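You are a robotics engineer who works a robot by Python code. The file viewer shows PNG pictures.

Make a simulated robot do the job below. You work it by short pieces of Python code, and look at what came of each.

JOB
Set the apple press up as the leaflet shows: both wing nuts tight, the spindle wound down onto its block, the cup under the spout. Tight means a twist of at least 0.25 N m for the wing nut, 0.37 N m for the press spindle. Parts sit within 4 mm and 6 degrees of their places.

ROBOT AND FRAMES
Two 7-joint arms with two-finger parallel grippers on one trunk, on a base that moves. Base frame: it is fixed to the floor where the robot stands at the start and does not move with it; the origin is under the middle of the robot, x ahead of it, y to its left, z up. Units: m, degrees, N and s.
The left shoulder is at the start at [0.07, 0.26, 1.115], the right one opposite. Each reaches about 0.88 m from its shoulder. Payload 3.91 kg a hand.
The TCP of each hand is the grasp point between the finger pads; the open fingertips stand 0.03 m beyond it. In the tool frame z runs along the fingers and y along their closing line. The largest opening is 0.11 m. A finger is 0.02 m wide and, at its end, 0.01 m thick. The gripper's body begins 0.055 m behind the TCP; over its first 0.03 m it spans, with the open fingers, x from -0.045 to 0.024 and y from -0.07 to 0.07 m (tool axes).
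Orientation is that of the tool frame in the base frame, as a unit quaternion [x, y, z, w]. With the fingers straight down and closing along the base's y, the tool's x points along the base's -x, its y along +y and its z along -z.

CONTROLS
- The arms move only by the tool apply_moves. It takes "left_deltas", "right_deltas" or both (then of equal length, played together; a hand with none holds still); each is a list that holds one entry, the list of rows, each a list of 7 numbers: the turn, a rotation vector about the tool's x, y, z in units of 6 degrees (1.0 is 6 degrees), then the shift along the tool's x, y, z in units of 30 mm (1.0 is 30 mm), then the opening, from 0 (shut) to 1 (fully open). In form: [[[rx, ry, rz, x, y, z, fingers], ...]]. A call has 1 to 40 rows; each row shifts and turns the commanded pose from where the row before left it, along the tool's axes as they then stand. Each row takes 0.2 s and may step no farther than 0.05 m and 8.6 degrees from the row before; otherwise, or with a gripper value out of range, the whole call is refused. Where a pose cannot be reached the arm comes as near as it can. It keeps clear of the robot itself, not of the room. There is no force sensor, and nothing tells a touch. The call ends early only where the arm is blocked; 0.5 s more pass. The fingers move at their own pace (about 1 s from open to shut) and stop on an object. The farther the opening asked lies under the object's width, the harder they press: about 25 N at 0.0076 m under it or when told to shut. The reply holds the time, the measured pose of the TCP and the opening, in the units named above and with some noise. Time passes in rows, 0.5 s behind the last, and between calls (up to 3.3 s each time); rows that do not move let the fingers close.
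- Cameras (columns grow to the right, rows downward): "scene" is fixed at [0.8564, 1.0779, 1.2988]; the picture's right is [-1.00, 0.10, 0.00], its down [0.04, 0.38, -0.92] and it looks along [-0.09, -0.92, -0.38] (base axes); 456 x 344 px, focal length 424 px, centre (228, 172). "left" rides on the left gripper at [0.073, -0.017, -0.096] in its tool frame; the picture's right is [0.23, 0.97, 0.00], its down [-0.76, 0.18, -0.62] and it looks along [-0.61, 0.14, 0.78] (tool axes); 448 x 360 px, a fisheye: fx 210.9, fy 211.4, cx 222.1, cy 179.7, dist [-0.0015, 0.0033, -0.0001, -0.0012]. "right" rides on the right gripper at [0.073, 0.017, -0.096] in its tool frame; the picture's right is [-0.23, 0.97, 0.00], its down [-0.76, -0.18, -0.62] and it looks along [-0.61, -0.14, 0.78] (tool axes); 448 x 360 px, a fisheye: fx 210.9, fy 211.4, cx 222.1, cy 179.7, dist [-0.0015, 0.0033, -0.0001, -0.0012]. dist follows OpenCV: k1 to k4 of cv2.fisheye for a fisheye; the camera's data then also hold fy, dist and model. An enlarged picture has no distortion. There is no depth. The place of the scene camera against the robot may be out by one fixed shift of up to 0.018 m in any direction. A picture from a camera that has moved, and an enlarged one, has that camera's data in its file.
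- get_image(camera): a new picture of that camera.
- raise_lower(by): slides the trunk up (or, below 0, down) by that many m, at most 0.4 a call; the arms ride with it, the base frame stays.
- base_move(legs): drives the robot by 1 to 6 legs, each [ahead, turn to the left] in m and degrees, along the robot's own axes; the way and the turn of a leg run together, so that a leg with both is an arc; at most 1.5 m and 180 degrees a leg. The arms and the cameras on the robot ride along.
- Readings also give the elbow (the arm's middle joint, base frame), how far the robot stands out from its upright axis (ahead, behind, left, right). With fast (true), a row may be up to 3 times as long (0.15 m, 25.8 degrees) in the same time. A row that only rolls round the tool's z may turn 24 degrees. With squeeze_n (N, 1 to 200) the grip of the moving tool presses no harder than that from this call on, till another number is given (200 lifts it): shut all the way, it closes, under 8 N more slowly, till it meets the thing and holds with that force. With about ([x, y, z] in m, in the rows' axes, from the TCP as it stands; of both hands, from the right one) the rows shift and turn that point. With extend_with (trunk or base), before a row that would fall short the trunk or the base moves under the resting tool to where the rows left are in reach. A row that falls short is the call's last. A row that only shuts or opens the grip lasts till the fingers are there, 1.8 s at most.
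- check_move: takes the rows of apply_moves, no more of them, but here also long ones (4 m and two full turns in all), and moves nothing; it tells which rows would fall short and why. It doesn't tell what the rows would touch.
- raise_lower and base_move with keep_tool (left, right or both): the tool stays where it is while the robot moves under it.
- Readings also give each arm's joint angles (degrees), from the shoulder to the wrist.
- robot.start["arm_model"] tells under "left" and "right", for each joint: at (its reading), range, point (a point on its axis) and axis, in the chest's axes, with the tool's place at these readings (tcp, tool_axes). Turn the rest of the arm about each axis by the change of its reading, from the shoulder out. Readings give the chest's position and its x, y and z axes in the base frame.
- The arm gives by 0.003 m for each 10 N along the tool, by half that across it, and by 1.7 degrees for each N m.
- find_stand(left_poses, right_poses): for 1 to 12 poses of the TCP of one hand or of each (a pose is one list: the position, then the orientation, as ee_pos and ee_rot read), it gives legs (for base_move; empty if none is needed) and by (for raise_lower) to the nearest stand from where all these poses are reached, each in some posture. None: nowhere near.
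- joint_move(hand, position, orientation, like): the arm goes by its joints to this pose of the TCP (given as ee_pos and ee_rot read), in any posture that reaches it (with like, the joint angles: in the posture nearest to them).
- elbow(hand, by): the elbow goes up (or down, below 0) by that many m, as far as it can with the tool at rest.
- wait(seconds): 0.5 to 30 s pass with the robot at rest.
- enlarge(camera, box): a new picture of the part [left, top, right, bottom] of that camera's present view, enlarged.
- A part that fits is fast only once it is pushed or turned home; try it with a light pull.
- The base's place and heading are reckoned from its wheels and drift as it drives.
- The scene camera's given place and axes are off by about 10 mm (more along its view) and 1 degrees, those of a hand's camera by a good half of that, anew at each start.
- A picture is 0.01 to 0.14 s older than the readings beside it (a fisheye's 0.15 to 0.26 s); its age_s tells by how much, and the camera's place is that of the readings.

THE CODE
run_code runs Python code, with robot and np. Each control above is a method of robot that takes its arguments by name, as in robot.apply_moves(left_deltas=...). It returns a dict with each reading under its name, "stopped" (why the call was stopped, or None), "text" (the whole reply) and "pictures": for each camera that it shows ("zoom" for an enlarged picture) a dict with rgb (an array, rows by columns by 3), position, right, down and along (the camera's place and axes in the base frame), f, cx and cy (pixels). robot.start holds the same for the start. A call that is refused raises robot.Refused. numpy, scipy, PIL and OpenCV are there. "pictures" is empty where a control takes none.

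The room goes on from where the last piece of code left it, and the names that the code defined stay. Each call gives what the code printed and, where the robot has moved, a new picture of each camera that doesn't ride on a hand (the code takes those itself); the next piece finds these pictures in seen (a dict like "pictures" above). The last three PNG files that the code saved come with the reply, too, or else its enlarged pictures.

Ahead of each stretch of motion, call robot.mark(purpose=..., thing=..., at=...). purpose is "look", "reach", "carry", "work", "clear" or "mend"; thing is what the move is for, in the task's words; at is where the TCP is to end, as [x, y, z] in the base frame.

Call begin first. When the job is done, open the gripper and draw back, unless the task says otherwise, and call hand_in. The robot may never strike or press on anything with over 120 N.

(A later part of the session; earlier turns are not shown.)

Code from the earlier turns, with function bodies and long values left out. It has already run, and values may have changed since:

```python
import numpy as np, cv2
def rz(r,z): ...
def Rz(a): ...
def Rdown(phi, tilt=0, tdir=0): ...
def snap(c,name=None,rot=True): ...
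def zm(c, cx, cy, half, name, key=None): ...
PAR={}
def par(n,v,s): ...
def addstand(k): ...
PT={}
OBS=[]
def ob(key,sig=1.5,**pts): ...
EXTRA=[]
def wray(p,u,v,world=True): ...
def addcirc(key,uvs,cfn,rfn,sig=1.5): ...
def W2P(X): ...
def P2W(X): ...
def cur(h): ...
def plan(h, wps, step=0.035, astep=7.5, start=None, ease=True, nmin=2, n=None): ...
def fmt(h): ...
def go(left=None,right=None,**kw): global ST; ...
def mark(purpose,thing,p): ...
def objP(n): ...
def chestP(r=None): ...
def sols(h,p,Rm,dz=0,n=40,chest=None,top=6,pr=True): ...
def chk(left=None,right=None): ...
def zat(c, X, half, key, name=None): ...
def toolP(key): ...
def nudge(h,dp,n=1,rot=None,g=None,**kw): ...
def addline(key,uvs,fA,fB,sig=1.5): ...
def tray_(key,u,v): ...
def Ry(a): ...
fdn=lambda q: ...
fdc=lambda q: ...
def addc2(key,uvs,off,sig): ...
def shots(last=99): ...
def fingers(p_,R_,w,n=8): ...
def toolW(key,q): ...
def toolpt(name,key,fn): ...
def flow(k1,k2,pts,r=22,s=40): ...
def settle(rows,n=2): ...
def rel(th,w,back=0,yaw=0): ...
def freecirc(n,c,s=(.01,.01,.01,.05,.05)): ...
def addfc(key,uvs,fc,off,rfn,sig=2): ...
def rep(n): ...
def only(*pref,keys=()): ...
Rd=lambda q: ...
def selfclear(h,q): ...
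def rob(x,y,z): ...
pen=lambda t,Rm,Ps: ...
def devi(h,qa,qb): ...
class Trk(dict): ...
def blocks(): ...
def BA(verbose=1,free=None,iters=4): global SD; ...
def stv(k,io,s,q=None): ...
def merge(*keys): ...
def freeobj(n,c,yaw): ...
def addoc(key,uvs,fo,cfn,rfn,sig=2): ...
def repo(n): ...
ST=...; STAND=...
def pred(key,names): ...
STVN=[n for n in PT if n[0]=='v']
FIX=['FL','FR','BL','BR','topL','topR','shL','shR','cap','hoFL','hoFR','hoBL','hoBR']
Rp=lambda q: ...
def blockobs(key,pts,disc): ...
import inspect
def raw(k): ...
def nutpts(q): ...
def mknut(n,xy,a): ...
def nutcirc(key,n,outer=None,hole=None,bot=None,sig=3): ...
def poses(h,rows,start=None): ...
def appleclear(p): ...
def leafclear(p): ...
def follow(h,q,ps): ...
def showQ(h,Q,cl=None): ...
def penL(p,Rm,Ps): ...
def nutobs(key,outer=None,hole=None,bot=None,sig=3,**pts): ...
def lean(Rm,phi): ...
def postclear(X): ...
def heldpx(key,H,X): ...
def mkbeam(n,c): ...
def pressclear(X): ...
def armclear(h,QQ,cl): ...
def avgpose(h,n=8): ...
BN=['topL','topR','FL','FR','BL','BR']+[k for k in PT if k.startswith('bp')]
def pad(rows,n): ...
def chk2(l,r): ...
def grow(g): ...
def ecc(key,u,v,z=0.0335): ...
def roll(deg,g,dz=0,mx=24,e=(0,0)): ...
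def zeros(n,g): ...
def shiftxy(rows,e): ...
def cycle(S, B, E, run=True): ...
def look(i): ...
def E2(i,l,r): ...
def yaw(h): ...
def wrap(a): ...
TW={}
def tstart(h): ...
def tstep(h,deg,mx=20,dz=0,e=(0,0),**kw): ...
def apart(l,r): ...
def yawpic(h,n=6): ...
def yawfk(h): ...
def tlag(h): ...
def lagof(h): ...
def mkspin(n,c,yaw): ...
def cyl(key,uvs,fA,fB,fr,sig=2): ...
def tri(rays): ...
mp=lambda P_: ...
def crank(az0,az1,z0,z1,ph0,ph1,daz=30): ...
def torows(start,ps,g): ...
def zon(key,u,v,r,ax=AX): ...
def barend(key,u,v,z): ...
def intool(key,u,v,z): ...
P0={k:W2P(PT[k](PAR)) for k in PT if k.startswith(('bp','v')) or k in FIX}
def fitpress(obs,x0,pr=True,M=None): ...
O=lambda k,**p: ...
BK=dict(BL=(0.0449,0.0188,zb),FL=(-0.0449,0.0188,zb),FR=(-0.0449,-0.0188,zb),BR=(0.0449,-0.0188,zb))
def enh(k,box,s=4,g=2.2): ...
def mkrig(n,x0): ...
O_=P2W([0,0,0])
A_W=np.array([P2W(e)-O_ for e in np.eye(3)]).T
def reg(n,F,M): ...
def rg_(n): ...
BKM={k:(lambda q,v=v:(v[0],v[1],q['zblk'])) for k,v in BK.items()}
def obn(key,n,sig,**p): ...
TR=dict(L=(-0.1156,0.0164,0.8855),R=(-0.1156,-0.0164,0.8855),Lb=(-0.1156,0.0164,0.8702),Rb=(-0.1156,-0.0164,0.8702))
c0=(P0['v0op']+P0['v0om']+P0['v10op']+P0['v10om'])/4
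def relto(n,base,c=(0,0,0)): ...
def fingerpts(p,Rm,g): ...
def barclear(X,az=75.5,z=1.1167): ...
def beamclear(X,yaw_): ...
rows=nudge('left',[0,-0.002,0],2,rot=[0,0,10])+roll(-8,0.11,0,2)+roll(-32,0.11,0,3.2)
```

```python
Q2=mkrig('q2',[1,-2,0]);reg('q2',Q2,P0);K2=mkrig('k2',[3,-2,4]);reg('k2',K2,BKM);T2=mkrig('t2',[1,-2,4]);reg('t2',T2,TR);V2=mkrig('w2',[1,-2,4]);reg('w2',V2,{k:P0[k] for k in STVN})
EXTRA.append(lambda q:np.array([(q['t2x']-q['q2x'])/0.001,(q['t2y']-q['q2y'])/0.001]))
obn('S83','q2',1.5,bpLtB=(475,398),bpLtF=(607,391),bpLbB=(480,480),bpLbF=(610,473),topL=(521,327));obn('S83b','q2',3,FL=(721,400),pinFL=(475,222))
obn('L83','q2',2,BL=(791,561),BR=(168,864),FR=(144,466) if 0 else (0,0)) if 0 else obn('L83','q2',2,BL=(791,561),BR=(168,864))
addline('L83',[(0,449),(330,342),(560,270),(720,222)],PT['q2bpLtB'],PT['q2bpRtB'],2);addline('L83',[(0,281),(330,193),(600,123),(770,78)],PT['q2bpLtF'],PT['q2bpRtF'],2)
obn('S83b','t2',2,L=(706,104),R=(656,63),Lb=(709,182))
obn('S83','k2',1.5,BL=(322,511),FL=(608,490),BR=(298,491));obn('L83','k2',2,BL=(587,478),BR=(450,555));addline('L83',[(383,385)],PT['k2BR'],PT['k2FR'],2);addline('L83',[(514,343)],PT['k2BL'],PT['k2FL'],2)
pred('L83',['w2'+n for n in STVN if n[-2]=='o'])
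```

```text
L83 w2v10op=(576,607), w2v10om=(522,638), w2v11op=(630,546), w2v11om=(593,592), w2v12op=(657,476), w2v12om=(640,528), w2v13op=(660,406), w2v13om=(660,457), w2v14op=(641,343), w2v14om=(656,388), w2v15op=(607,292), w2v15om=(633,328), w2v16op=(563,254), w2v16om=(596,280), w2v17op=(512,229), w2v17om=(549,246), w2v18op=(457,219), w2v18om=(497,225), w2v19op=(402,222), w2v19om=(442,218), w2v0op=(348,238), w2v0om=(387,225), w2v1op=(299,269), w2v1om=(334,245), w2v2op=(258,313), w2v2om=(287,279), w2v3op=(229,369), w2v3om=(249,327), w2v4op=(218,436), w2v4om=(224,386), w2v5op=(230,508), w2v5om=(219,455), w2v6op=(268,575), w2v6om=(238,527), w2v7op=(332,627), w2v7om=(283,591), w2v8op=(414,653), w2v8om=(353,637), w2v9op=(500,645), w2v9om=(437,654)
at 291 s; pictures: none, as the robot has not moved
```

```python
obn('L83','w2',3,v10op=(580,612),v10om=(524,644),v11op=(635,550),v11om=(597,596),v12op=(662,480),v12om=(644,531),v13op=(665,408),v13om=(664,460),v9op=(503,652),v9om=(440,660),v8op=(417,660),v8om=(355,643),v7op=(335,634),v7om=(285,596),v6op=(271,579),v6om=(241,531),v5op=(232,512),v5om=(221,458))
BA();[rg_(n) for n in('q2','t2','w2','k2')]
print('tray',relto('t2','q2'),'basket',relto('w2','q2',c0),'block',relto('k2','q2'))
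```

```text
[79.3 19.5]
L8 foL [64.4 -7.7]
L8 fiL [64.6  0.8]
S8 s2R [1751.   -14.5]
S8 s2L [1688.8  -63.5]
S8 s2Lb [1677.9    2.2]
L15 cap [ -97.6 -174.2]
L15a s2R [ 961.4 1120.5]
L15a s2Rb [1309.6 1174.2]
L15a s2L [ 758.1 1336.1]
L15b topL [-48.6 102.1]
L15b shL [23.6 -4.5]
k fb [ 27.3 -34. ]
k fc [ 26.5 -35.1]
k fd [ 59.6 -53.6]
l fe [-9.9 24.7]
l ff [-6.9 20.7]
L16 pinFR [ 3.4 17.5]
L16 cap [ -7.4 -38.9]
L16a s2R [1552.5 1785.8]
L16a s2Rb [1949.4 1853.6]
L16a s2L [1313.9 1950.4]
L16b topL [-15.8  20.4]
S16a fa [-16.   27.6]
R16 pinFR [ 0.2 20. ]
R16 BL [-14.1  29.1]
R16 hoBL [ 2.2 26. ]
R16 hoFL [-3.9 17.9]
R16 hobFR [ 5.3 35.9]
R16 s2Rb [ -31.5 6611. ]
R16 bkBL [-5.8 33.7]
R16 bkFL [-13.1  38.2]
L18 pinFR [ 5.3 75.8]
L18 cap [ -5.6 -18.7]
L18 s2R [ 742. 1163.]
L18 s2Rb [1007.2 1208.5]
L20 s3L [122.2 -43.3]
L20 s3R [131.2  -9.4]
L20 s3Rb [-17.1   5.1]
L20 pinFR [10.5 25.2]
L20 hoBR [-4.3 -9.9]
R20a s3L [-83.3 -10.2]
R20a s3Rb [-8.8 15.5]
R20a pinFR [ 21.  -14.7]
R20a BL [ 0.5 11.6]
S20 s3R [  52.2 -163.8]
L1bask hRF [ 7.7 -1.5]
R21 FL [ 3.4 13.7]
R21 BL [-3.4 13.5]
R21 topR [  4.6 -11.6]
R21 shR [  2.8 -10.6]
R21 pinBR [-6.1 -0.3]
R21 hoFL [4.1 6.8]
R21 hoFR [3.1 5.2]
R21 hoBR [-1.1  7.9]
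R21 hobFR [-1.8 12.7]
R21 hobFL [ 1.9 14.4]
R21c bkFL [-0.7  5.5]
R21c bkBL [-3.4  5.2]
R21c bkBR [-10.4  -4.6]
L21 bkBL [-5.3 -4.6]
L21 pinBL [ 7.4 -6. ]
L21 shL [32.6  6.1]
L21 foL [-5.1  6.7]
L21 s3R [-33.6 -97.6]
L21 s3L [-36.  -97.5]
R21b hRF [25.8  2.1]
R21b hRB [18.9 -2.6]
L21p peg [ 5.9 13.1]
Spp peg [ 10.8 -13.4]
R22 sv5o1 [-13.1  -8.5]
R22 sv5o-1 [-6.7 -4.2]
R22 sv5i1 [-9.1  1.6]
R22 sv5i-1 [-6.3 -6.4]
R22 sv10i-1 [6.5 2.4]
R22 sv10i1 [ 9.2 -2.2]
R22 sv10o1 [ 9.2 -2.6]
R22 sv-6o1 [ 6.7 -2.3]
R22 sv-6o-1 [ 7.  -0.9]
R22 sv7o-1 [-12.4  -6.3]
R22 sv7i-1 [-8.1 -4.5]
R22 sv7i1 [-7.   0.6]
R22 hoFR [ 8.8 10. ]
R22 hoBR [ 1.4 13.3]
R22 hobFR [ 8.7 17.5]
R22b BR [-3.  -7.6]
R22b pinBR [ 7.9 -3.2]
R22b h1 [-13.7  -2.5]
R22b bmBL [-9.6 -2.2]
R25a topL [-31.7  -3. ]
R25a shL [ -4.8 -15.2]
R25c bmBL [-10.9   8.4]
R25c bmBR [-19.   6.]
R25c BR [  3.6 -10.3]
R25d BL [23.6 -1.2]
L25 topL [12.6 -3.2]
L25 shL [10.9 -0.8]
L25 pinBL [-4.9 -7.8]
L25 BL [-12.2   3.1]
L25 disc [ -4.6 -11.6]
L25 s3R [-35.3 -93.5]
L25 s3L [-36.  -93.5]
R27 topR [ -0.4 -25.3]
R27 shR [  0.3 -17. ]
R27 FL [2.5 9.4]
R27 FR [-0.1  5.9]
R27 h2 [-5.2  7.1]
R27 bkFL [-1.1  7. ]
R27 bkBL [-3.5  7.9]
L28 peg [ 9.  11.2]
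L30a FL [-6.4  3.1]
L30a FR [-2.  -9.2]
R30 h1 [5.5 3.1]
R30 bmBR [6.5 3.5]
R30a topR [ -6.6 -19.7]
R30a shR [ -5.5 -12.4]
R30a hoFL [14.8 16.9]
S30 topL [-2.6 -9.3]
S30 topR [-2.  13.7]
S30 shR [-2. 17.]
L32 FR [-2.5 -6.5]
L32 peg2 [7.5 0.7]
S32 peg2 [-5.9  2.3]
S32 shL [-3.7 -8.6]
R33 bkFR [-6.3 -9.2]
R33b bmFR [9.4 3.6]
R33b bmBL [-4.3  6.7]
R22n n2Cmr [  7.7 -26.5]
R39 h1 [ 0.2 -5.3]
R39 h2 [-1.  -6.3]
R39 bmBL [ 4.7 -0.3]
R41 h2 [  2.6 -13.6]
L43 bqLtB [ 5.2 -0.9]
L43 bqLtF [-6.6 -2.1]
L43 bqLbB [ 5.5 -0.9]
L43 bqLbF [-4.3 -5.6]
L43 FL [-19.1  -2. ]
S43 bqRbB [ 5.9 13.5]
S43 topL [-2.6 -9.2]
S43 shL [-1.8 -6.6]
S43 topR [-3.3 14.5]
S43 shR [-1.3 19.8]
R43 FR [-8.4 15.1]
R43 FL [-3.   9.2]
R43 cap [9.4 6. ]
R43 n2t [ 1.8 17.5]
S46 bpRtB [-0.7 12. ]
S46 bpRtF [-4.2 13.1]
S46 bpRbB [-0.5 17.3]
S46 bphC [-0.8  7.3]
S46 topL [ -6.3 -16. ]
S46 topR [-5.4 27.6]
L46 BL [-14.1 -25.2]
L47 BL [-15.  -25.8]
L50 bpLtB [0.4 8.2]
L50 bpLbB [-9.9  2.4]
R51 bpRbF [2.9 7.1]
L51 BL [ -9.8 -21.2]
L1spin hoFL [  2.4 -18. ]
L1spin hoFR [ -8.  -12.9]
L1spin hoBL [ -1.9 -12.4]
L1spin hoBR [-11.3  -6.4]
R45 hoFL [4.7 1.4]
R45 hoFR [ 5.2 -1.7]
R45 FR [-9.1  2.8]
S70 bpRtB [-1.3  8.5]
L70 topR [7.8 0. ]
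L70 k0FL [  0.1 -21.2]
R70 bpRtF [-21.    2.1]
S80b q1bpLtB [-1.4  4.6]
S80b q1bpLbB [0.1 5.2]
S80b q1bpRtF [ 0.5 21.1]
S80b q1bpRbF [-1.2 21.3]
S80b q1topL [-0.2  3.9]
S80b q1topR [-1.6 19.4]
S80b k1FL [-0.  -5.4]
S80b k1BR [-2.2  4.1]
S80 q1FR [ 0.2 10.9]
L80 q1bpLtF [-1.8 -6. ]
L80 q1BL [-6.5  3.5]
L80b q1BR [-14.1  -1.7]
L80b k1BR [-4.9 -8.3]
R80 q1bpRbB [ 1.8 10.7]
R80 q1topR [ 0.5 -9.6]
R80 q1bphC [10.5  5.2]
R80 k1BL [-8.6  0.1]
S80d k1FL [ 0.5 -9.6]
S80d k1BR [-2.8  9.5]
S76d k0BR [0.3 8.1]
S75d k0BR [1.4 6.5]
L45 k0BR [-6.5  1.6]
L45 k0BL [  5.5 -20.1]
S80e t1Lb [5.  0.8]
S80e q1pinFL [ 5.1 21.1]
S80e q1foR [ 7.  36.8]
S80e q1fiR [ 6.7 35.9]
S80e q1FR [ 4.6 34.6]
S80e q1FL [5.8 9.1]
S83 q2bpLtB [ 0.2 -4.6]
S83 q2bpLtF [-1.6 -5.9]
S83 q2bpLbF [ 0.  -5.2]
S83 k2BR [-5.3  0.3]
S83b q2FL [ 4.1 -8.1]
S83b q2pinFL [-2.2 11.8]
S83b t2L [-1942.   -369.5]
S83b t2R [-1876.5  -303.2]
S83b t2Lb [-1937.   -385.1]
L83 q2BL [-28.5   1.2]
L83 q2BR [-30.    2.2]
L83 k2BR [-3.7 -9.9]
fing [-0.  -5.9  1.8 -6.6  0.   2.7  0.6  2.1  2.2 -4.6  2.6 -3.3  5.8 -0.4
  3.9 -0.9]
X0 [-2.9 -1.4 -0.6 -1.7 -1.3 -3.  -5.1 -4.7 -4.2 -3.6 -2.7 -1.4 -0.7 -1.9]
X2 [ -4.8   9.1  13.4  12.9  10.6   3.8  -8.9 -11.2 -16.6 -21.9]
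X3 [-1.3  5.1  7.   7.8  8.  10.1]
X4 [-16.9  -3.3   1.7   3.7   1.   -5.4]
X5 [-5.4 -7.3 -2.4  0.3  6.8  8.7  4.9 -1.4]
X6 [ 0.9 -2.  -1.6 -1.8 -1.6  2.   1.4  4.2  2.6]
X7 [24.4  9.7 -0.6 -5.5 23.7 22.8 20.9]
X8 [ 4.6  5.4 -4.  -5.5  6.9  1.9 -7.6  1.3]
X9 [-4.1  2.9  4.9  0.6  0.6  4.5]
X10 [ 4.1 -0.8 -1.3  3.6]
X11 [ 1.2  1.   1.3  1.5  1.3  1.3  1.3  1.2  1.1  1.1  1.1 -0.4  1.  -0.4
 -0.4 -0.4 -0.5 -0.5 -0.4 -0.5 -0.4 -0.4 -0.3 -0.2  0.8  0.3 -0.1 -0.6
 -0.6 -1.1 -0.8 -0.6 -0.4 -0.2  0.   0.5  0.6  0.7  0.9  1.1  1.2  5.2
  6.6  6.5  5.2  3.   2.   2.6  1. ]
X13 [-2.5  0.6  3.6  5.1 -1.7]
X14 [ 6.9 -0.8 -4.3  5.2]
X15 [  0.2   1.1   1.8   1.8   1.2  -0.5  -2.6  -5.7 -10.9]
X16 [-3.1  0.4  1.7  2.3  2.8  3.5  4. ]
X19 [ 1.3 -0.3 -2.6 -4.8]
X20 [-4.  -1.5]
X21 [ -2.8 -41.3]
X22 [ 9.  -2.6]
X23 [-7.3 -2.9]
X24 [368.4 327.  304.7 304.2 322.9 358.4 417.3 485.1 555.8 621.5 684.7 727.7
 746.9 752.6 660.3 592.6 519.8]
X25 [700.5 573.7 511.7 485.8 486.7 525.  814.4 849.5 844.7 785.7 726.4]
X26 [895.  926.8 907.1 841.1 806.3]
X27 [ 18.6  16.6  13.5   5.8  -3.  -12.8 -26.4 -41.    7.   -6.6 -18.3]
X28 [-0.1  3.1  4.1  2.1  0.3 -2.2]
X32 [ 5.2 -0.9 -4.7]
X33 [ 0.7  0.8  1.8 -0.6 -3.3]
X35 [-0.6  1.   0.4 -0.1 -0.9 -3.6]
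X36 [-5.1 -0.   4.5  6.6  5.1]
X38 [-3.6 -0.7  0.9  2.7  3.2  0.3 -3.7]
X39 [ 0.6  0.2 -0.6 -0.6 -0.8 -0.8 -0.1 -2.3 -0.8  2.8  3.7]
X41 [ 0.3 -0.6  0.9  1.1  1.7  0.5 -4.1]
X42 [ 0.8  1.2  0.3  1.7  2.4  2.8  1.5 -2.3 -4.2 -5.2 -1.8 -0.2  0.2]
X43 [-2.2 -0.8 -0.3  0.1  0.3 -2.  -5.7 -8.9 -2.4]
X44 [ 6.   9.1  9.4  8.5  4.3 -4.7 -3.1 -2.3 -5.4]
X45 [ 1.1  1.2  1.4  1.3  0.7 -0.2 -0.2 -0.3  3.5  5.5  4.8  3.6  1.2  0.8
  1. ]
X46 [-1.9 -3.7 -4.1 -4.7 -4.3]
X48 [-0.9 -1.6  0.1  0.2  3.   4. ]
X49 [-2.4 -4.1 -3.2]
X50 [1.2 1.8 2.9 3.7 4.  0.6 1.3 0.5 1. ]
X51 [ 9.2 10.9 11.6 12.3 12.7 12.9 12.8  0.4 -4.1 -6.2 -8.3 -0.8]
X54 [ 6.   3.3  2.4  1.   0.2 -0.2  0.4 -1.   5.1  3.7  3.2  3.3]
X55 [-0.  -0.6  1.5 -1.5 -4.9 -8.5 -6.2 -1.   1.6  3.6  3.4]
X56 [3.7 5.9 6.6 5.9 0.8]
X58 [  4.8   2.1   0.6  -3.7  -5.7  -8.8 -10.8]
X59 [-11.7 -10.2  -7.2  -5.9  -2.1  -1.6  -1.6]
X60 [-2.7 -2.5  0.3  3.3  5.4  6.4  7.4  7.3]
X62 [-1.4  0.3  1.2  2.4  3.   2.1  2.6  2.9  3.6  2.4  2.8]
X63 [ 0.2 -0.4  1.5 -1.9 -1.4 -1.2  1.1 -0.7  2.2  0.2 -0.4 -2.2 -4.3]
X65 [ 3.8  2.4 -0.4  3.6  4.1  4.1  2.7  1.9]
X67 [-0.9  4.6  5.5  4.2  2.2]
X68 [2.7 6.1 7.2 5.8]
X72 [-1.6 -0.7 -0.5 -1.  -1.1 -0.8  0.1  2.8  3.1  2.6]
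X74 [1.8 3.8 4.6 4.6]
X86 [-0.9 -1.  -0.7 -0.3 -1.  -1.6 -1.6 -2.3 -2.  -1.7 -3.2 -2.3]
X89 [ 3.7  2.   1.4  1.2  0.4 -0.6  1.1  1.5]
X92 [-2.3 -0.8  1.4  5.9]
X93 [  4.5 -20.7  -0.4]
X102 [1.9 3.3 3.5]
X107 [-6.  -1.1  1.7]
X108 [-3.8 -0.2]
X123 [-0.2  0.1 -0.4 -0.4 -1.6 -3.8 -0.4  0.8]
X134 [-3.1 -1.2 -0.7  0.2 -0.1 -0.1]
X137 [ 0.5 -1.  -1.9 -3.1 -0.7]
X140 [ 1.3 -3.7]
X144 [  0.5 -10.1]
X145 [  65.6 -528.3]
rms 205.06
q2 [ -5.2 -25.7  -3.8] sd [0.88 1.29 0.17]
t2 [  60.4 -554.  -180.5] sd [2.11 3.71 1.91]
w2 [ -1.5 -17.6   0.6] sd [0.9  1.15 0.26]
k2 [ -0.1 -19.5  -0.4] sd [0.86 1.16 0.55]
tray (array([ 100.3, -522.8]), np.float64(-176.8)) basket (array([4.2, 7.3]), np.float64(4.4)) block (array([4.7, 6.5]), np.float64(3.4))
at 291 s; pictures: none, as the robot has not moved
```

```python
OBS[:]=[o for o in OBS if not(o[0]=='S83b' and o[1].startswith('t2'))]
del EXTRA[145]
print([k for k in PAR if k.startswith('t2')],{k:PAR[k] for k in PAR if k.startswith('t2')})
PAR['pa']=np.arctan2(A_W[1,0],A_W[0,0])
best=None
for a in (0,90,180,270):
    par('t2x',O_[0],0.05);par('t2y',O_[1],0.05);par('t2a',PAR['pa']+np.radians(a),0.3)
    X=A_W.T@(PT['s2L'](PAR)-O_);print(a,np.round(X*1000,1))
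    e=np.linalg.norm(X[:2]-[-0.116,0.017])
    if best is None or e<best[0]: best=(e,a)
par('t2a',PAR['pa']+np.radians(best[1]),0.3)
for _ in range(3): BA(0)
TT=mkrig('tray2',[1,-2,4]);reg('tray2',TT,TR);EXTRA.append(lambda q:np.array([(q['tray2x']-q['q2x'])/0.001,(q['tray2y']-q['q2y'])/0.001]))
obn('S83b','tray2',2,L=(706,104),R=(656,63),Lb=(709,182))
BA();[rg_(n) for n in('q2','tray2','w2','k2')];print(np.round((P2W([0,0,0])-O_)*1000,2))
print('tray',relto('tray2','q2'),'basket',relto('w2','q2',c0),'block',relto('k2','q2'))
```

```text
['t2x', 't2y', 't2a', 't2z'] {'t2x': np.float64(0.06039433164911948), 't2y': np.float64(-0.5540452445981855), 't2a': np.float64(-3.1510395889741845), 't2z': np.float64(-0.01727467239396943)}
0 [-128.1   14.6  830.6]
90 [ -14.6 -128.1  830.6]
180 [128.1 -14.6 830.6]
270 [ 14.6 128.1 830.6]
rms 0.77
rms 0.77
rms 0.77
L1base fiR [-3.8 -0.1]
R1base fiR [3.8 0.1]
R1base hobFR [0.5 5.1]
R21c bkBR [-4.7 -6. ]
L28n n1Eml [13.9 21. ]
L70 k0FL [  0.4 -15.3]
R70 bpRtF [-15.7   8.7]
L45 k0BR [-5.1  4.3]
L45 k0BL [  8.2 -14.4]
rms 0.77
q2 [ 1.6 -1.2 -0.8] sd [0.79 1.09 0.16]
tray2 [ 2.6 -1.6  2.5] sd [0.8  1.35 0.57]
w2 [ 3.1 -1.3  3.9] sd [0.82 1.05 0.25]
k2 [ 5.9 -2.2  3. ] sd [0.78 1.07 0.51]
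[ 0.13 -0.03  0.  ]
tray (array([ 1. , -0.5]), np.float64(3.3)) basket (array([ 2.7, -1.2]), np.float64(4.7)) block (array([ 4.3, -1. ]), np.float64(3.8))
at 291 s; pictures: none, as the robot has not moved
```

```python
c,C=chestP();print(c,C[:,0])
def tipR(ph,tl,td=0): return Rdown(ph,tl,td)
def tcp_tip(tip,Rm): return np.array(tip)-Rm[:,2]*0.03
for back in (0.18,0.25):
  ch=(c-C[:,0]*back,C)
  for ph,tl in ((180,28),(0,45)):
    Rm=Rdown(ph,tl,0);print('back',back,'phi',ph,'tilt',tl)
    for nm,tip in (('spout',(-0.102,0,0.872)),('pick',(-0.2,0.053,0.83)),('place',(-0.118,0,0.83))):
        print(' ',nm);sols('right',tcp_tip(tip,Rm),Rm,n=25,top=2,chest=ch)
```

```text
[-0.4102  0.1268  1.2504] [ 0.9059 -0.4233 -0.0001]
back 0.18 phi 180 tilt 28
  spout
    [  23   -3  -46  108   22 -100    1] margin 15 self 0.032 elbow [-0.45 -0.09  0.91] j5 [-0.27 -0.    1.02]
    [  83    6 -104  104  -68  -37  159] margin 13 self 0.120 elbow [-0.28 -0.23  1.2 ] j5 [-0.2  -0.02  1.14]
  pick
    [ 12   3 -51 119 -10 -99  37] margin 16 self 0.050 elbow [-0.53 -0.1   0.88] j5 [-0.35  0.01  0.98]
    [ 23   9 -71 119  26 -99  25] margin 16 self 0.070 elbow [-0.49 -0.16  0.91] j5 [-0.36  0.02  0.98]
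  place
    [ 20   0 -51 106  35 -94  -7] margin 21 self 0.038 elbow [-0.48 -0.1   0.9 ] j5 [-0.29  0.01  0.98]
    [  76    7 -104  103  -66  -43  155] margin 17 self 0.119 elbow [-0.29 -0.23  1.15] j5 [-0.21 -0.02  1.1 ]
back 0.18 phi 0 tilt 45
  spout
    [  29   10  -49  113  -48  -79 -101] margin 31 self 0.080 elbow [-0.46 -0.19  0.93] j5 [-0.28 -0.07  1.03]
    [  23   10  -49  114  -21  -80 -129] margin 30 self 0.074 elbow [-0.49 -0.17  0.91] j5 [-0.3  -0.06  1.  ]
  pick
    [ 43  16 -89 122 -38 -88 -71] margin 22 self 0.105 elbow [-0.42 -0.24  0.98] j5 [-0.34 -0.02  1.01]
    [  55   15 -113  122   10  -87  -95] margin 22 self 0.105 elbow [-0.38 -0.25  1.03] j5 [-0.36 -0.02  0.98]
  place
    [  63   16 -101  111  -41  -68  -54] margin 33 self 0.128 elbow [-0.35 -0.27  1.08] j5 [-0.26 -0.06  1.04]
    [ 49  19 -84 111 -33 -72 -79] margin 33 self 0.123 elbow [-0.41 -0.27  1.01] j5 [-0.28 -0.07  1.01]
back 0.25 phi 180 tilt 28
  spout
    [  82    7 -101   90  -61  -31  142] margin 23 self 0.122 elbow [-0.35 -0.2   1.19] j5 [-0.21 -0.02  1.14]
    [ 28 -10 -38  93  34 -95 -18] margin 13 self 0.018 elbow [-0.47 -0.04  0.93] j5 [-0.27  0.02  1.03]
  pick
    [ 14  -2 -42 110  -4 -95  23] margin 20 self 0.033 elbow [-0.56 -0.05  0.89] j5 [-0.36  0.02  0.98]
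    [  75    4 -104  106  -71  -45  162] margin 10 self 0.112 elbow [-0.35 -0.18  1.15] j5 [-0.28  0.04  1.1 ]
  place
    [ 73   9 -96  89 -61 -38 135] margin 23 self 0.121 elbow [-0.37 -0.21  1.14] j5 [-0.22 -0.03  1.09]
    [ 21  -9 -28  94  -6 -89  11] margin 14 self 0.014 elbow [-0.51 -0.03  0.91] j5 [-0.29 -0.01  0.99]
back 0.25 phi 0 tilt 45
  spout
    [ 73  14 -99 101 -44 -54 -52] margin 37 self 0.132 elbow [-0.39 -0.24  1.13] j5 [-0.26 -0.05  1.09]
    [ 42  13 -57 100 -46 -68 -94] margin 36 self 0.100 elbow [-0.47 -0.2   0.98] j5 [-0.28 -0.07  1.05]
  pick
    [ 43  18 -83 114 -26 -77 -89] margin 30 self 0.114 elbow [-0.49 -0.22  0.99] j5 [-0.37 -0.02  1.  ]
    [  35   18  -80  114    5  -78 -123] margin 30 self 0.106 elbow [-0.53 -0.21  0.95] j5 [-0.4  -0.01  0.97]
  place
    [ 47  18 -74 100 -31 -63 -92] margin 41 self 0.117 elbow [-0.47 -0.23  1.  ] j5 [-0.3  -0.07  1.01]
    [ 66  17 -99 100 -32 -57 -65] margin 40 self 0.131 elbow [-0.41 -0.25  1.09] j5 [-0.28 -0.06  1.03]
at 291 s; pictures: none, as the robot has not moved
```

```python
zm('scene',700,360,210,'a.png','S84');p=snap('left','z1.png')
print(ST['robot x, y, heading'],ST['stands out'])
```

```text
[0.5106, -0.32, -9.5] [0.538, 0.284, 0.348, 0.473]
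at 291 s; pictures: a.png, z1.png
```

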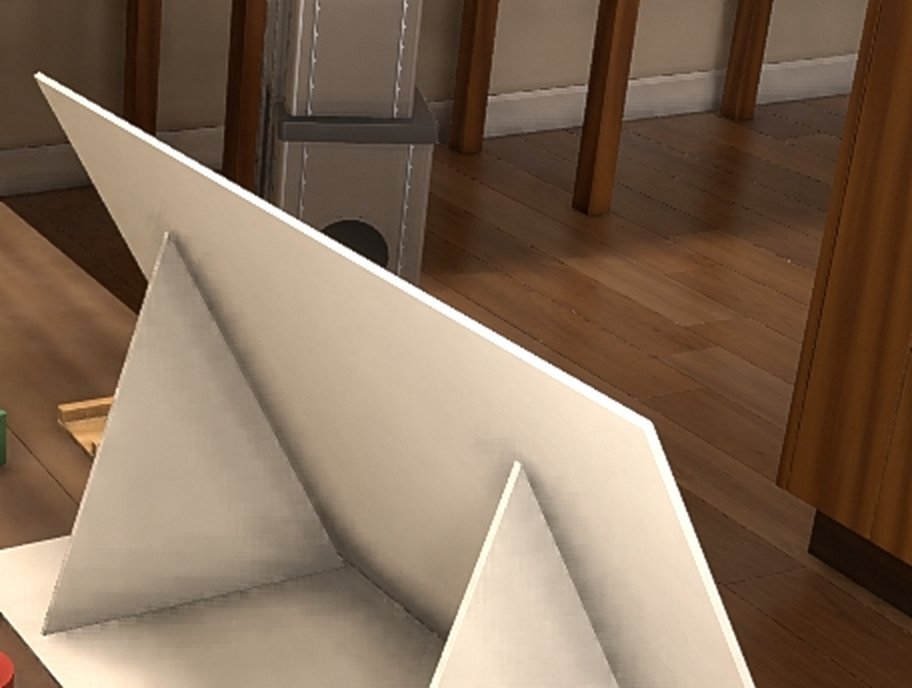

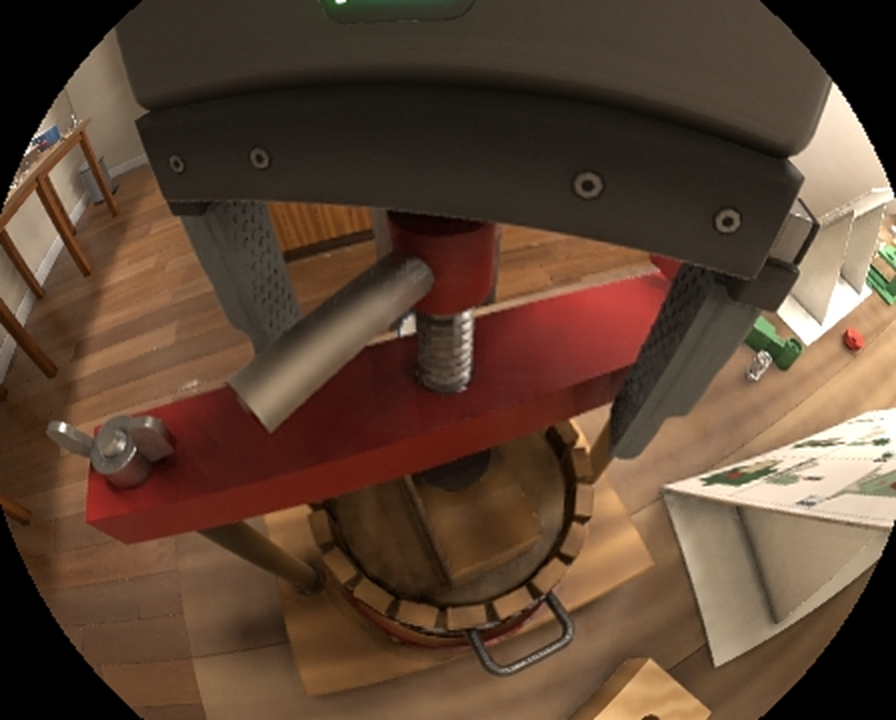

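```python
for uv_ in ((810,553),(910,617)): print('plinth',np.round(W2P(rz(wray('S84',*uv_),0)),2))
print('door',np.round(W2P(rz(wray('S84',777,485),0.1)),2))
print('robot after',np.round(c-C[:,0]*0.27,2))
p0,R0=cur('left')
wL=[(p0+[0,0,0.05],Rdown(-37),0.11),(p0+[0,0.002,0.088],Rdown(-37),0.11),([0.05,0.10,1.19],Rdown(-25),0.07),([0.13,0.26,1.18],Rdown(-10,5,-90),0.05)]
rowsL=plan('left',wL);chk(left=rowsL)
for (p,Rm),r in zip(poses('left',rowsL),rowsL):
    F=fingerpts(p,Rm,r[6]*0.11);print(round(p[2],3),'bar %.3f beam %.3f'%(min(barclear(X,122) for X in F),min(beamclear(X,-0.8) for X in F)),end=' | ')
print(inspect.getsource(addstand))
```

```text
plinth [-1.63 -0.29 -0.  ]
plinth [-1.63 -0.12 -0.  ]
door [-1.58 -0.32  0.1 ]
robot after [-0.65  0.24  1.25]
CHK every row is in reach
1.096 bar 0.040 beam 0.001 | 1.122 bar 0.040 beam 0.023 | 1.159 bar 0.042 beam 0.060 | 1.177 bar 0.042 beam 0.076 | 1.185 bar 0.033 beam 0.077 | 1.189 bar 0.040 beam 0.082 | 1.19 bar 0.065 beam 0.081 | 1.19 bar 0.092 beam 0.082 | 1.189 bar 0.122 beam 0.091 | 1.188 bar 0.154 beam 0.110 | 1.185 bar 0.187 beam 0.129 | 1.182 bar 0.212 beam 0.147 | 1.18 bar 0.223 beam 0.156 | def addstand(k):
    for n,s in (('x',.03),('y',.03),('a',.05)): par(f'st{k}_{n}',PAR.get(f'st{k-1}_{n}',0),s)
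at 291 s; pictures: scene
```

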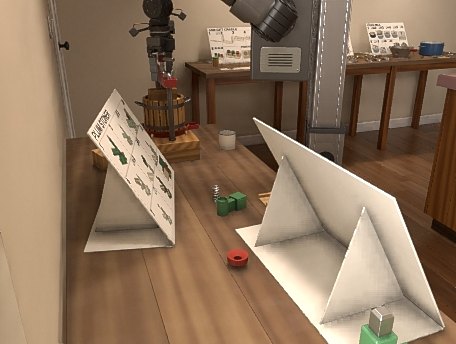

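```python
mark('clear','apple press',[0.13,0.26,1.18])
go(left=rowsL)
zm('scene',325,150,85,'z1.png','S85')
mark('reach','cup',[-0.215,0.053,0.857])
r=robot.base_move(legs=[[-0.27,0]]);ST=r;STAND+=1;addstand(STAND);print(r['stopped'],r['robot x, y, heading'],fmt('left'),fmt('right'),sep='\n')
zat('right',P2W([-0.06,0,0.92]),110,'R86','a.png');zat('left',P2W([-0.05,0,0.93]),60,'L86','z2.png')
pred('R86',['q2'+k for k in FIX[:8]+['pinFL','pinFR','foL','foR','fiL','fiR','bpRtF','bpRbF']]+FIX[9:]);pred('L86',['q2'+k for k in FIX[:8]+['pinFL','pinBL','foL','foR','fiL','fiR','bpLtF','bpLtB','bpLbF']]+FIX[9:])
```

```text
left: P[0.1305 0.2588 1.1812] z[-0.004 -0.087 -0.996] xaz -10.3 open 0.0494 q [146.3, 48.7, -130.8, 120.4, -71.8, 32.3, -10.0] elbow [0.026 0.504 1.463]
t 294.4 stopped None chest z 1.2505
None
[0.2412, -0.2765, -9.7]
left: P[-0.1198  0.3764  1.1811] z[-0.001 -0.086 -0.996] xaz -10.4 open 0.0494 q [146.3, 48.6, -130.8, 120.4, -71.7, 32.3, -9.9] elbow [-0.22   0.621  1.463]
right: P[-0.303  -0.1323  1.1204] z[ 0.002  0.002 -1.   ] xaz -160.9 open 0.0357 q [123.4, 25.9, -113.0, 112.9, -71.2, 24.6, 130.9] elbow [-0.494 -0.278  1.437]
R86 q2FL=(405,584), q2FR=(724,607), q2BL=(474,464), q2BR=(736,479), q2topL=(362,254), q2topR=(703,264), q2shL=(389,320), q2shR=(702,332), q2pinFL=(499,557), q2pinFR=(634,566), q2foL=(438,635), q2foR=(717,657), q2fiL=(484,638), q2fiR=(668,653), q2bpRtF=(737,308), q2bpRbF=(735,347), hoFL=(525,444), hoFR=(596,434), hoBL=(521,407), hoBR=(586,398)
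L86 q2FL=(715,190), q2FR=(424,166), q2BL=(581,537), q2BR=(200,469), q2topL=(144,388), q2shL=(301,369), q2pinFL=(595,220), q2pinBL=(478,454), q2foL=(752,201), q2foR=(501,180), q2fiL=(707,197), q2fiR=(541,184), q2bpLtF=(319,313), q2bpLtB=(201,472), q2bpLbF=(390,309), hoFL=(476,731), hoFR=(301,806)
at 297 s; pictures: scene, z1.png, a.png, z2.png
```

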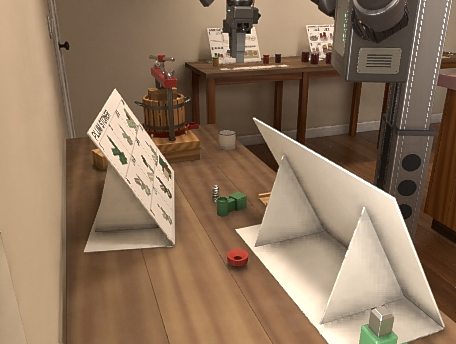

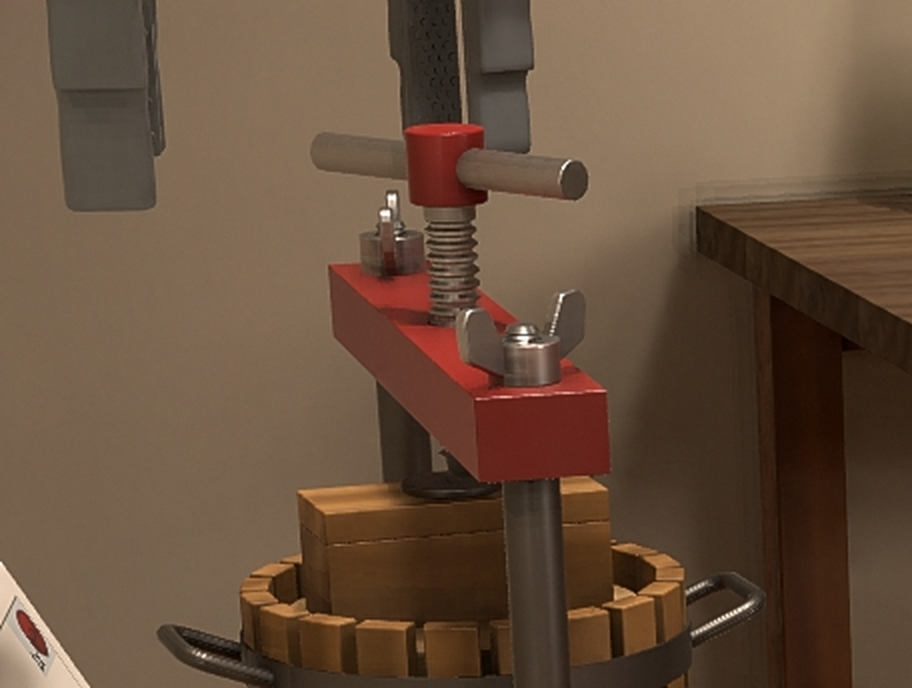

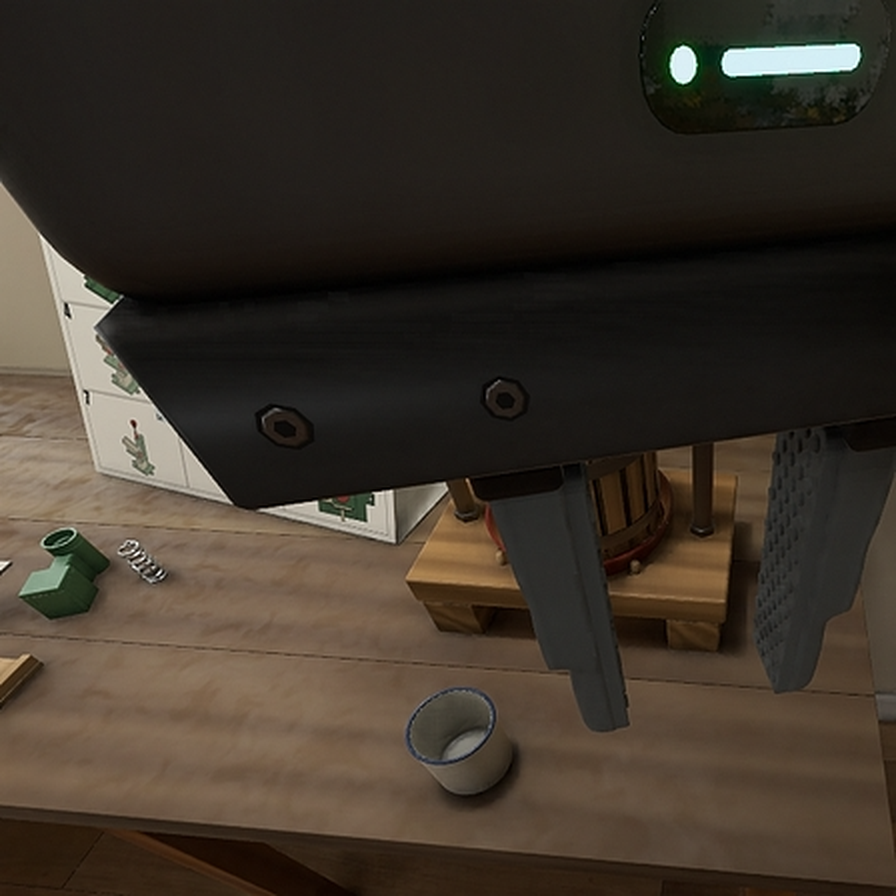

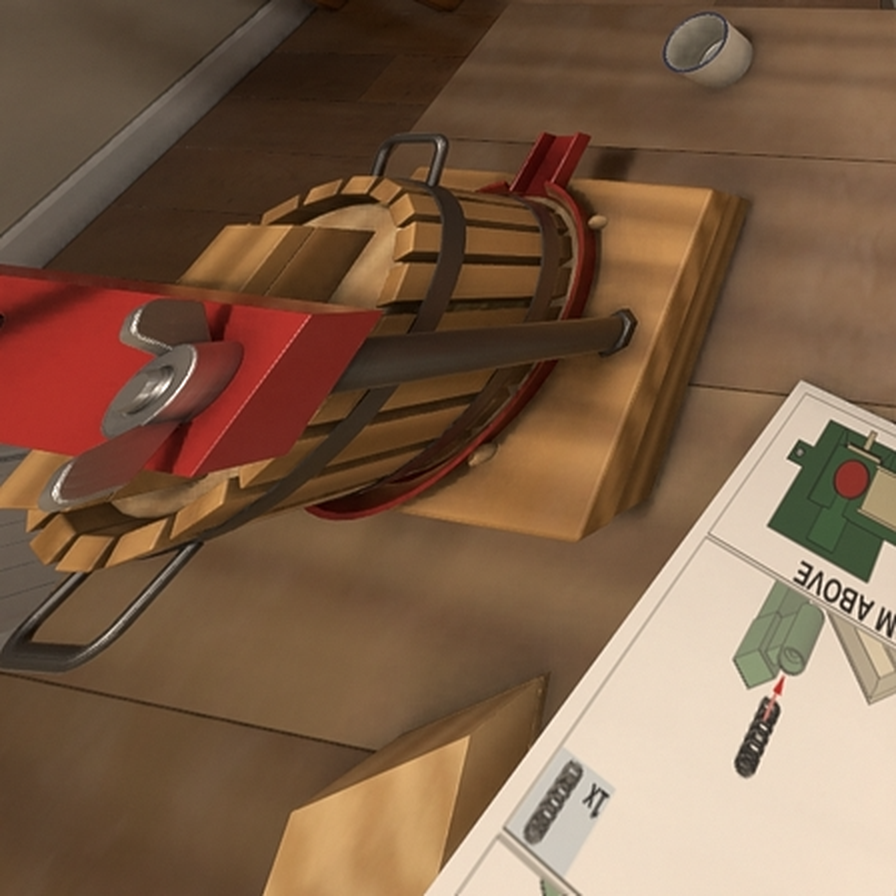

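```python
obn('R86','q2',2,FL=(406,579),FR=(727,601),BR=(739,476),pinFL=(500,552),pinFR=(636,561),foL=(438,630),fiL=(485,633),foR=(718,651),fiR=(669,647))
obn('L86','q2',2.5,FL=(714,190),BL=(579,540),FR=(421,167),topL=(137,389),bpLtF=(311,314),bpLtB=(192,476),bpLbF=(380,311),foL=(752,201));ob('L86',3,hoFL=(469,736),hoFR=(294,811))
obn('S85','q2',1.5,bpRtB=(328,265),bpRbB=(334,337));obn('L86','tray2',2.5,L=(579,133),R=(542,133),Lb=(589,136))
CT=lambda q:np.array([q['cux'],q['cuy'],q['zt']+q['cuh']])
addcirc('R86',[(405,735),(420,703),(462,687),(490,698),(497,720),(480,752),(440,768),(413,757)],CT,lambda q:q['cuR'],2)
addcirc('L86',[(663,52),(680,22),(708,11),(727,22),(722,52),(695,72),(672,70)],CT,lambda q:q['cuR'],2)
BA(0);BA(0);[rg_(n) for n in('q2','tray2','w2','k2')];print(objP('cu'),PAR['cuR'],PAR['cuh'],[round(PAR['st4_'+k],4) for k in 'xya'])
def inpress(X,n='q2'): return Rz(np.degrees(PAR[n+'a']))@np.array(X,float)+[PAR[n+'x'],PAR[n+'y'],0]
Rsp=Rdown(180+np.degrees(PAR['q2a']),33,np.degrees(PAR['q2a']));tipS=inpress([-0.100,0,0.870])
pre=tcp_tip(tipS,Rsp)-Rsp[:,2]*0.045
wR=[([-0.24,-0.05,1.02],Rdown(188,22,0),0.06),(pre-Rsp[:,2]*0.03,Rsp,0.065),(pre,Rsp,0.065)]
rowsR=plan('right',wR);print(len(rowsR),pre);chk(right=rowsR+[[0,0,0,0,0,1.5,0.6]])
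print(np.round(follow('right',np.array(ST['right_joint angles']),poses('right',rowsR))[-1]))
```

```text
rms 0.76
rms 0.76
q2 [ 1.8 -0.8 -0.7] sd [0.75 0.97 0.11]
tray2 [ 2.7 -1.4  2.7] sd [0.79 1.29 0.53]
w2 [ 3.3 -1.1  3.9] sd [0.79 1.01 0.24]
k2 [ 6.  -2.   3.1] sd [0.78 1.03 0.51]
(array([-0.2042,  0.0532,  0.8006]), np.float64(-1.4506140109689998)) 0.03098841345508055 0.057269191150383834 [np.float64(0.0103), np.float64(0.0005), np.float64(-0.0194)]
11 [-0.139   0.0009  0.9329]
CHK every row is in reach
[  94.    6. -116.   97.  -50.  -29.  152.]
at 297 s; pictures: scene
```

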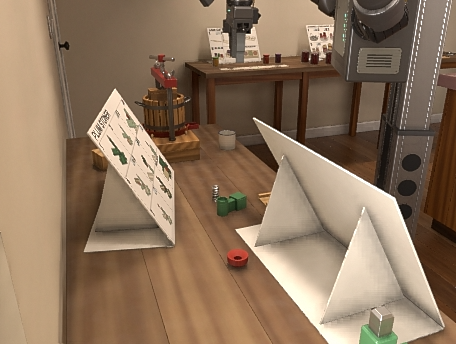

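```python
mark('mend','tray, turned a few degrees on the base',tcp_tip(tipS,Rsp))
go(right=settle(rowsR))
zat('right',P2W([-0.09,0,0.88]),150,'R87','a.png');zm('scene',350,230,130,'z1.png','S87');zat('left',P2W([-0.03,0,0.95]),45,'L87','z2.png')
pred('R87',['q2'+k for k in FIX[:8]+['pinFL','pinFR','foL','foR','fiL','fiR']]+['tray2'+k for k in TR])
```

```text
right: P[-0.1384  0.0023  0.933 ] z[ 0.543 -0.008 -0.839] xaz 179.3 open 0.0652 q [93.9, 6.0, -114.9, 97.1, -50.6, -28.9, 152.2] elbow [-0.368 -0.192  1.264]
t 299.6 stopped None chest z 1.2505
R87 q2FL=(203,435), q2FR=(662,334), q2BL=(288,327), q2BR=(546,280), q2topL=(184,6), q2shL=(210,89), q2shR=(551,59), q2pinFL=(352,361), q2pinFR=(530,325), q2foL=(254,530), q2foR=(651,426), q2fiL=(331,510), q2fiR=(593,441), tray2L=(444,384), tray2R=(509,368), tray2Lb=(449,412), tray2Rb=(512,395)
at 300 s; pictures: scene, a.png, z1.png, z2.png
```

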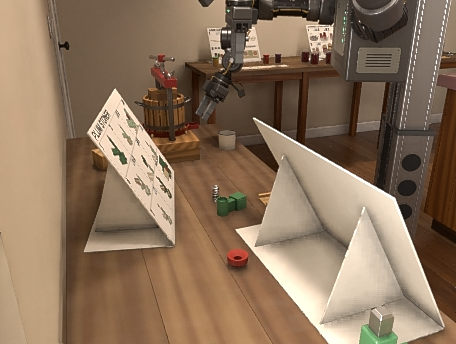

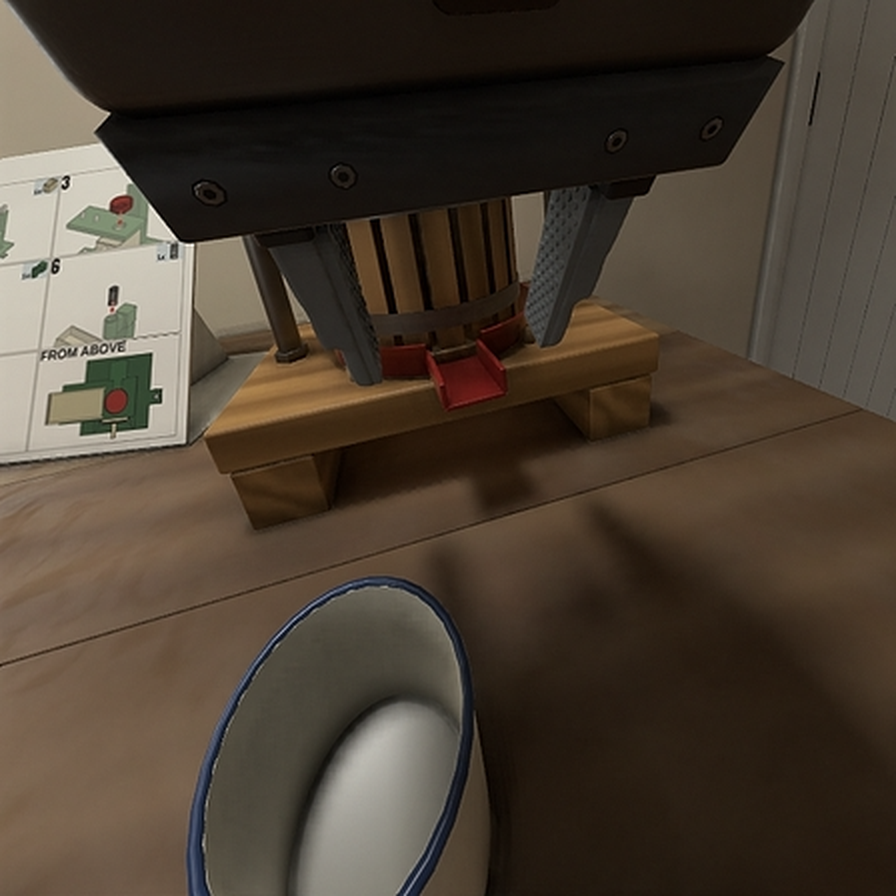

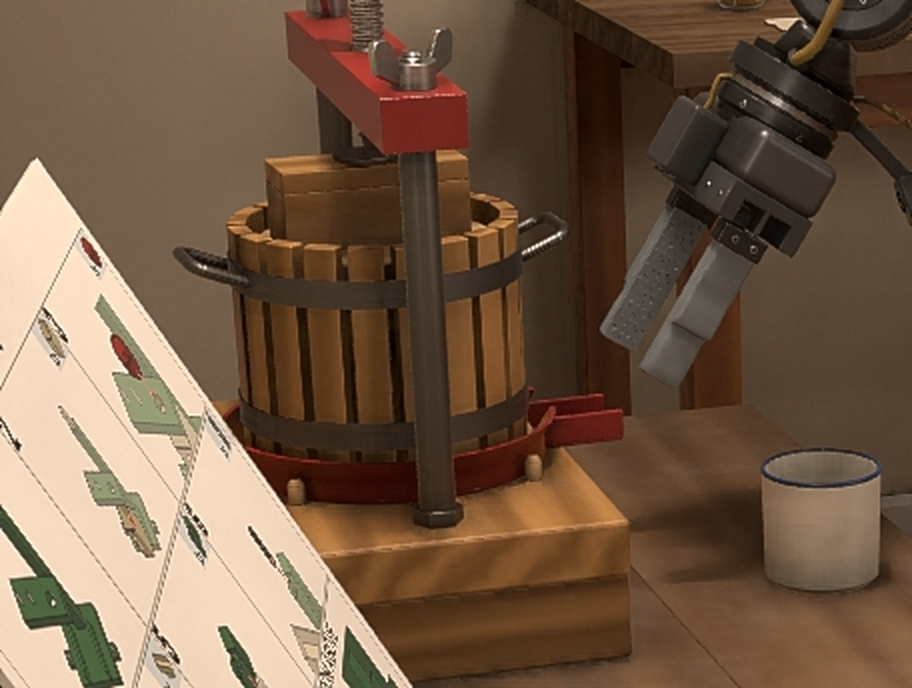

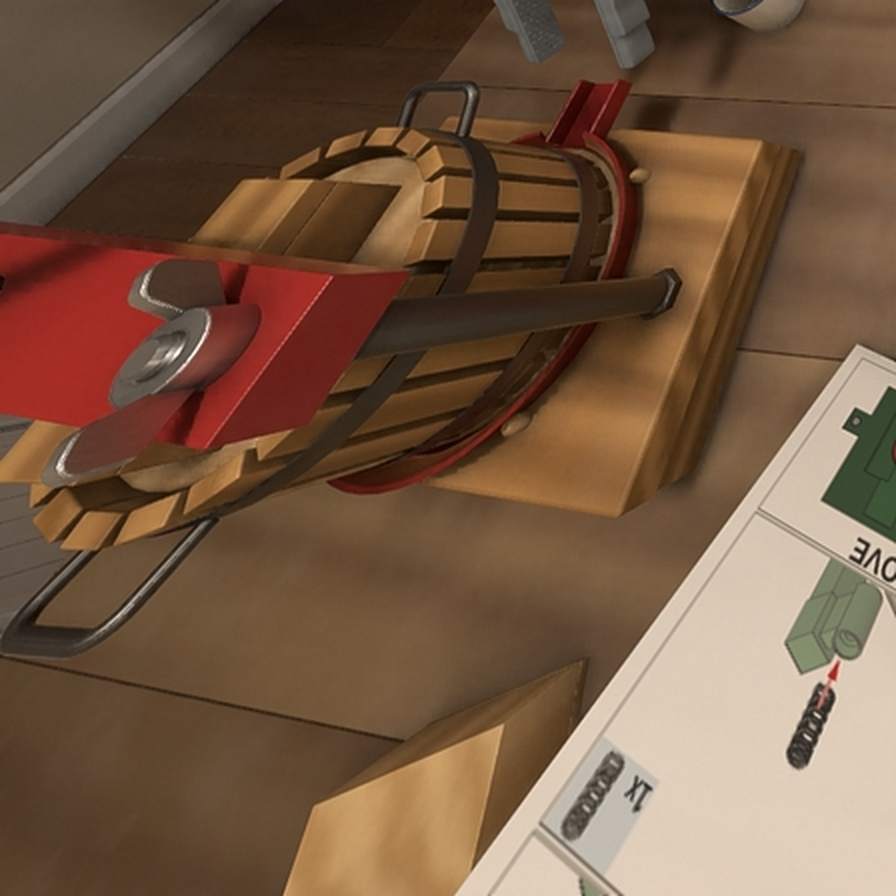

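```python
obn('R87','q2',1.5,FL=(204,433),FR=(660,333),foL=(254,529),foR=(650,426),fiL=(330,510),fiR=(591,440));obn('R87','tray2',1.5,L=(442,382),R=(506,367),Lb=(447,410),Rb=(507,393))
addcirc('R87',[(187,850),(200,765),(250,665),(320,595),(375,576),(430,592),(465,650),(475,730),(462,810),(425,885)],CT,lambda q:q['cuR'],2)
addcirc('S87',[(761,468),(790,451),(830,449),(870,456),(883,469),(860,484),(815,488),(778,482)],CT,lambda q:q['cuR'],2)
obn('S87','q2',1.5,FL=(628,522),foL=(631,655),bpLtB=(381,98),bpLtF=(466,94));obn('S87','k2',1.5,BL=(281,172),BR=(265,160),FL=(468,159))
BA(0);[rg_(n) for n in('q2','tray2','w2','k2')];print(objP('cu'),PAR['cuR'],PAR['cuh'])
print('tray',relto('tray2','q2'),'spout',relto('tray2','q2',(-0.1156,0,0))[0],'basket',relto('w2','q2',c0),'block',relto('k2','q2'))
p,Rm=toolP('R87');print(np.round(p,4),np.round(Rm[:,2],3))
zat('right',P2W([-0.1,0,0.878]),45,'R87z','a.png')
```

```text
rms 0.76
q2 [ 1.8 -0.8 -0.7] sd [0.74 0.92 0.11]
tray2 [ 2.9 -1.2  2.5] sd [0.76 1.23 0.46]
w2 [ 3.3 -1.1  3.9] sd [0.79 0.99 0.24]
k2 [ 6.  -1.9  2.9] sd [0.76 1.01 0.48]
(array([-0.2043,  0.0532,  0.8005]), np.float64(-1.4542580223366557)) 0.030930687302480792 0.057206731939431946
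tray (array([ 1.1, -0.3]), np.float64(3.3)) spout [-114.3   -6.9] basket (array([ 2.6, -1.3]), np.float64(4.6)) block (array([ 4.2, -1. ]), np.float64(3.6))
[-0.1393  0.0013  0.9315] [ 0.543 -0.008 -0.84 ]
at 300 s; pictures: a.png
```

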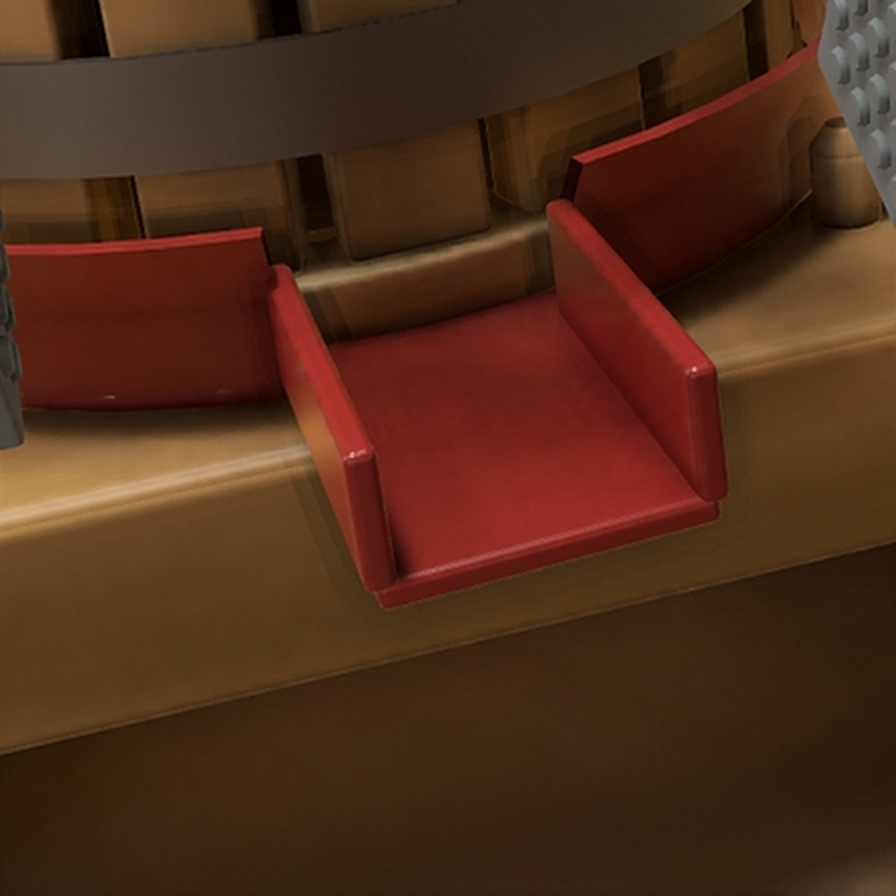

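```python
tipS=inpress([-0.101,0.0015,0.8705]);Rsp=Rdown(180+np.degrees(PAR['q2a']),33,np.degrees(PAR['q2a']))
rows=plan('right',[(tcp_tip(tipS,Rsp),Rsp,0.062)],step=0.016,start=toolP('R87'))
rows=settle(rows,1)+[[0,0,0,0,0,0,g/0.11] for g in (0.052,0.047,0.042,0.037,0.032,0.026)]
go(right=rows)
go(right=settle(nudge('right',[-0.003,0,0],2)))
zat('right',P2W([-0.09,0,0.88]),130,'R88','a.png');zm('scene',335,215,110,'z1.png','S88');zat('left',P2W([-0.03,0,0.95]),45,'L88','z2.png')
pred('R88',['q2'+k for k in FIX[:8]+['pinFL','pinFR','foL','foR','fiL','fiR']]+['tray2'+k for k in TR])
```

```text
right: P[-0.1163  0.0003  0.8954] z[ 0.545 -0.01  -0.838] xaz 179.0 open 0.0338 q [89.5, 3.5, -117.9, 88.0, -44.4, -27.8, 146.1] elbow [-0.364 -0.176  1.236]
t 303.0 stopped None chest z 1.2547
right: P[-0.1164  0.0007  0.8954] z[ 0.545 -0.007 -0.838] xaz 179.1 open 0.034 q [89.6, 3.7, -117.8, 88.4, -44.4, -28.0, 146.1] elbow [-0.363 -0.18   1.24 ]
t 303.9 stopped None chest z 1.2556
R88 q2FR=(827,393), q2BL=(175,414), q2BR=(610,338), q2pinFL=(270,441), q2pinFR=(590,381), q2foL=(89,748), q2foR=(803,563), q2fiL=(232,711), q2fiR=(702,589), tray2L=(432,459), tray2R=(556,432), tray2Lb=(442,515), tray2Rb=(561,486)
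at 304 s; pictures: scene, a.png, z1.png, z2.png
```

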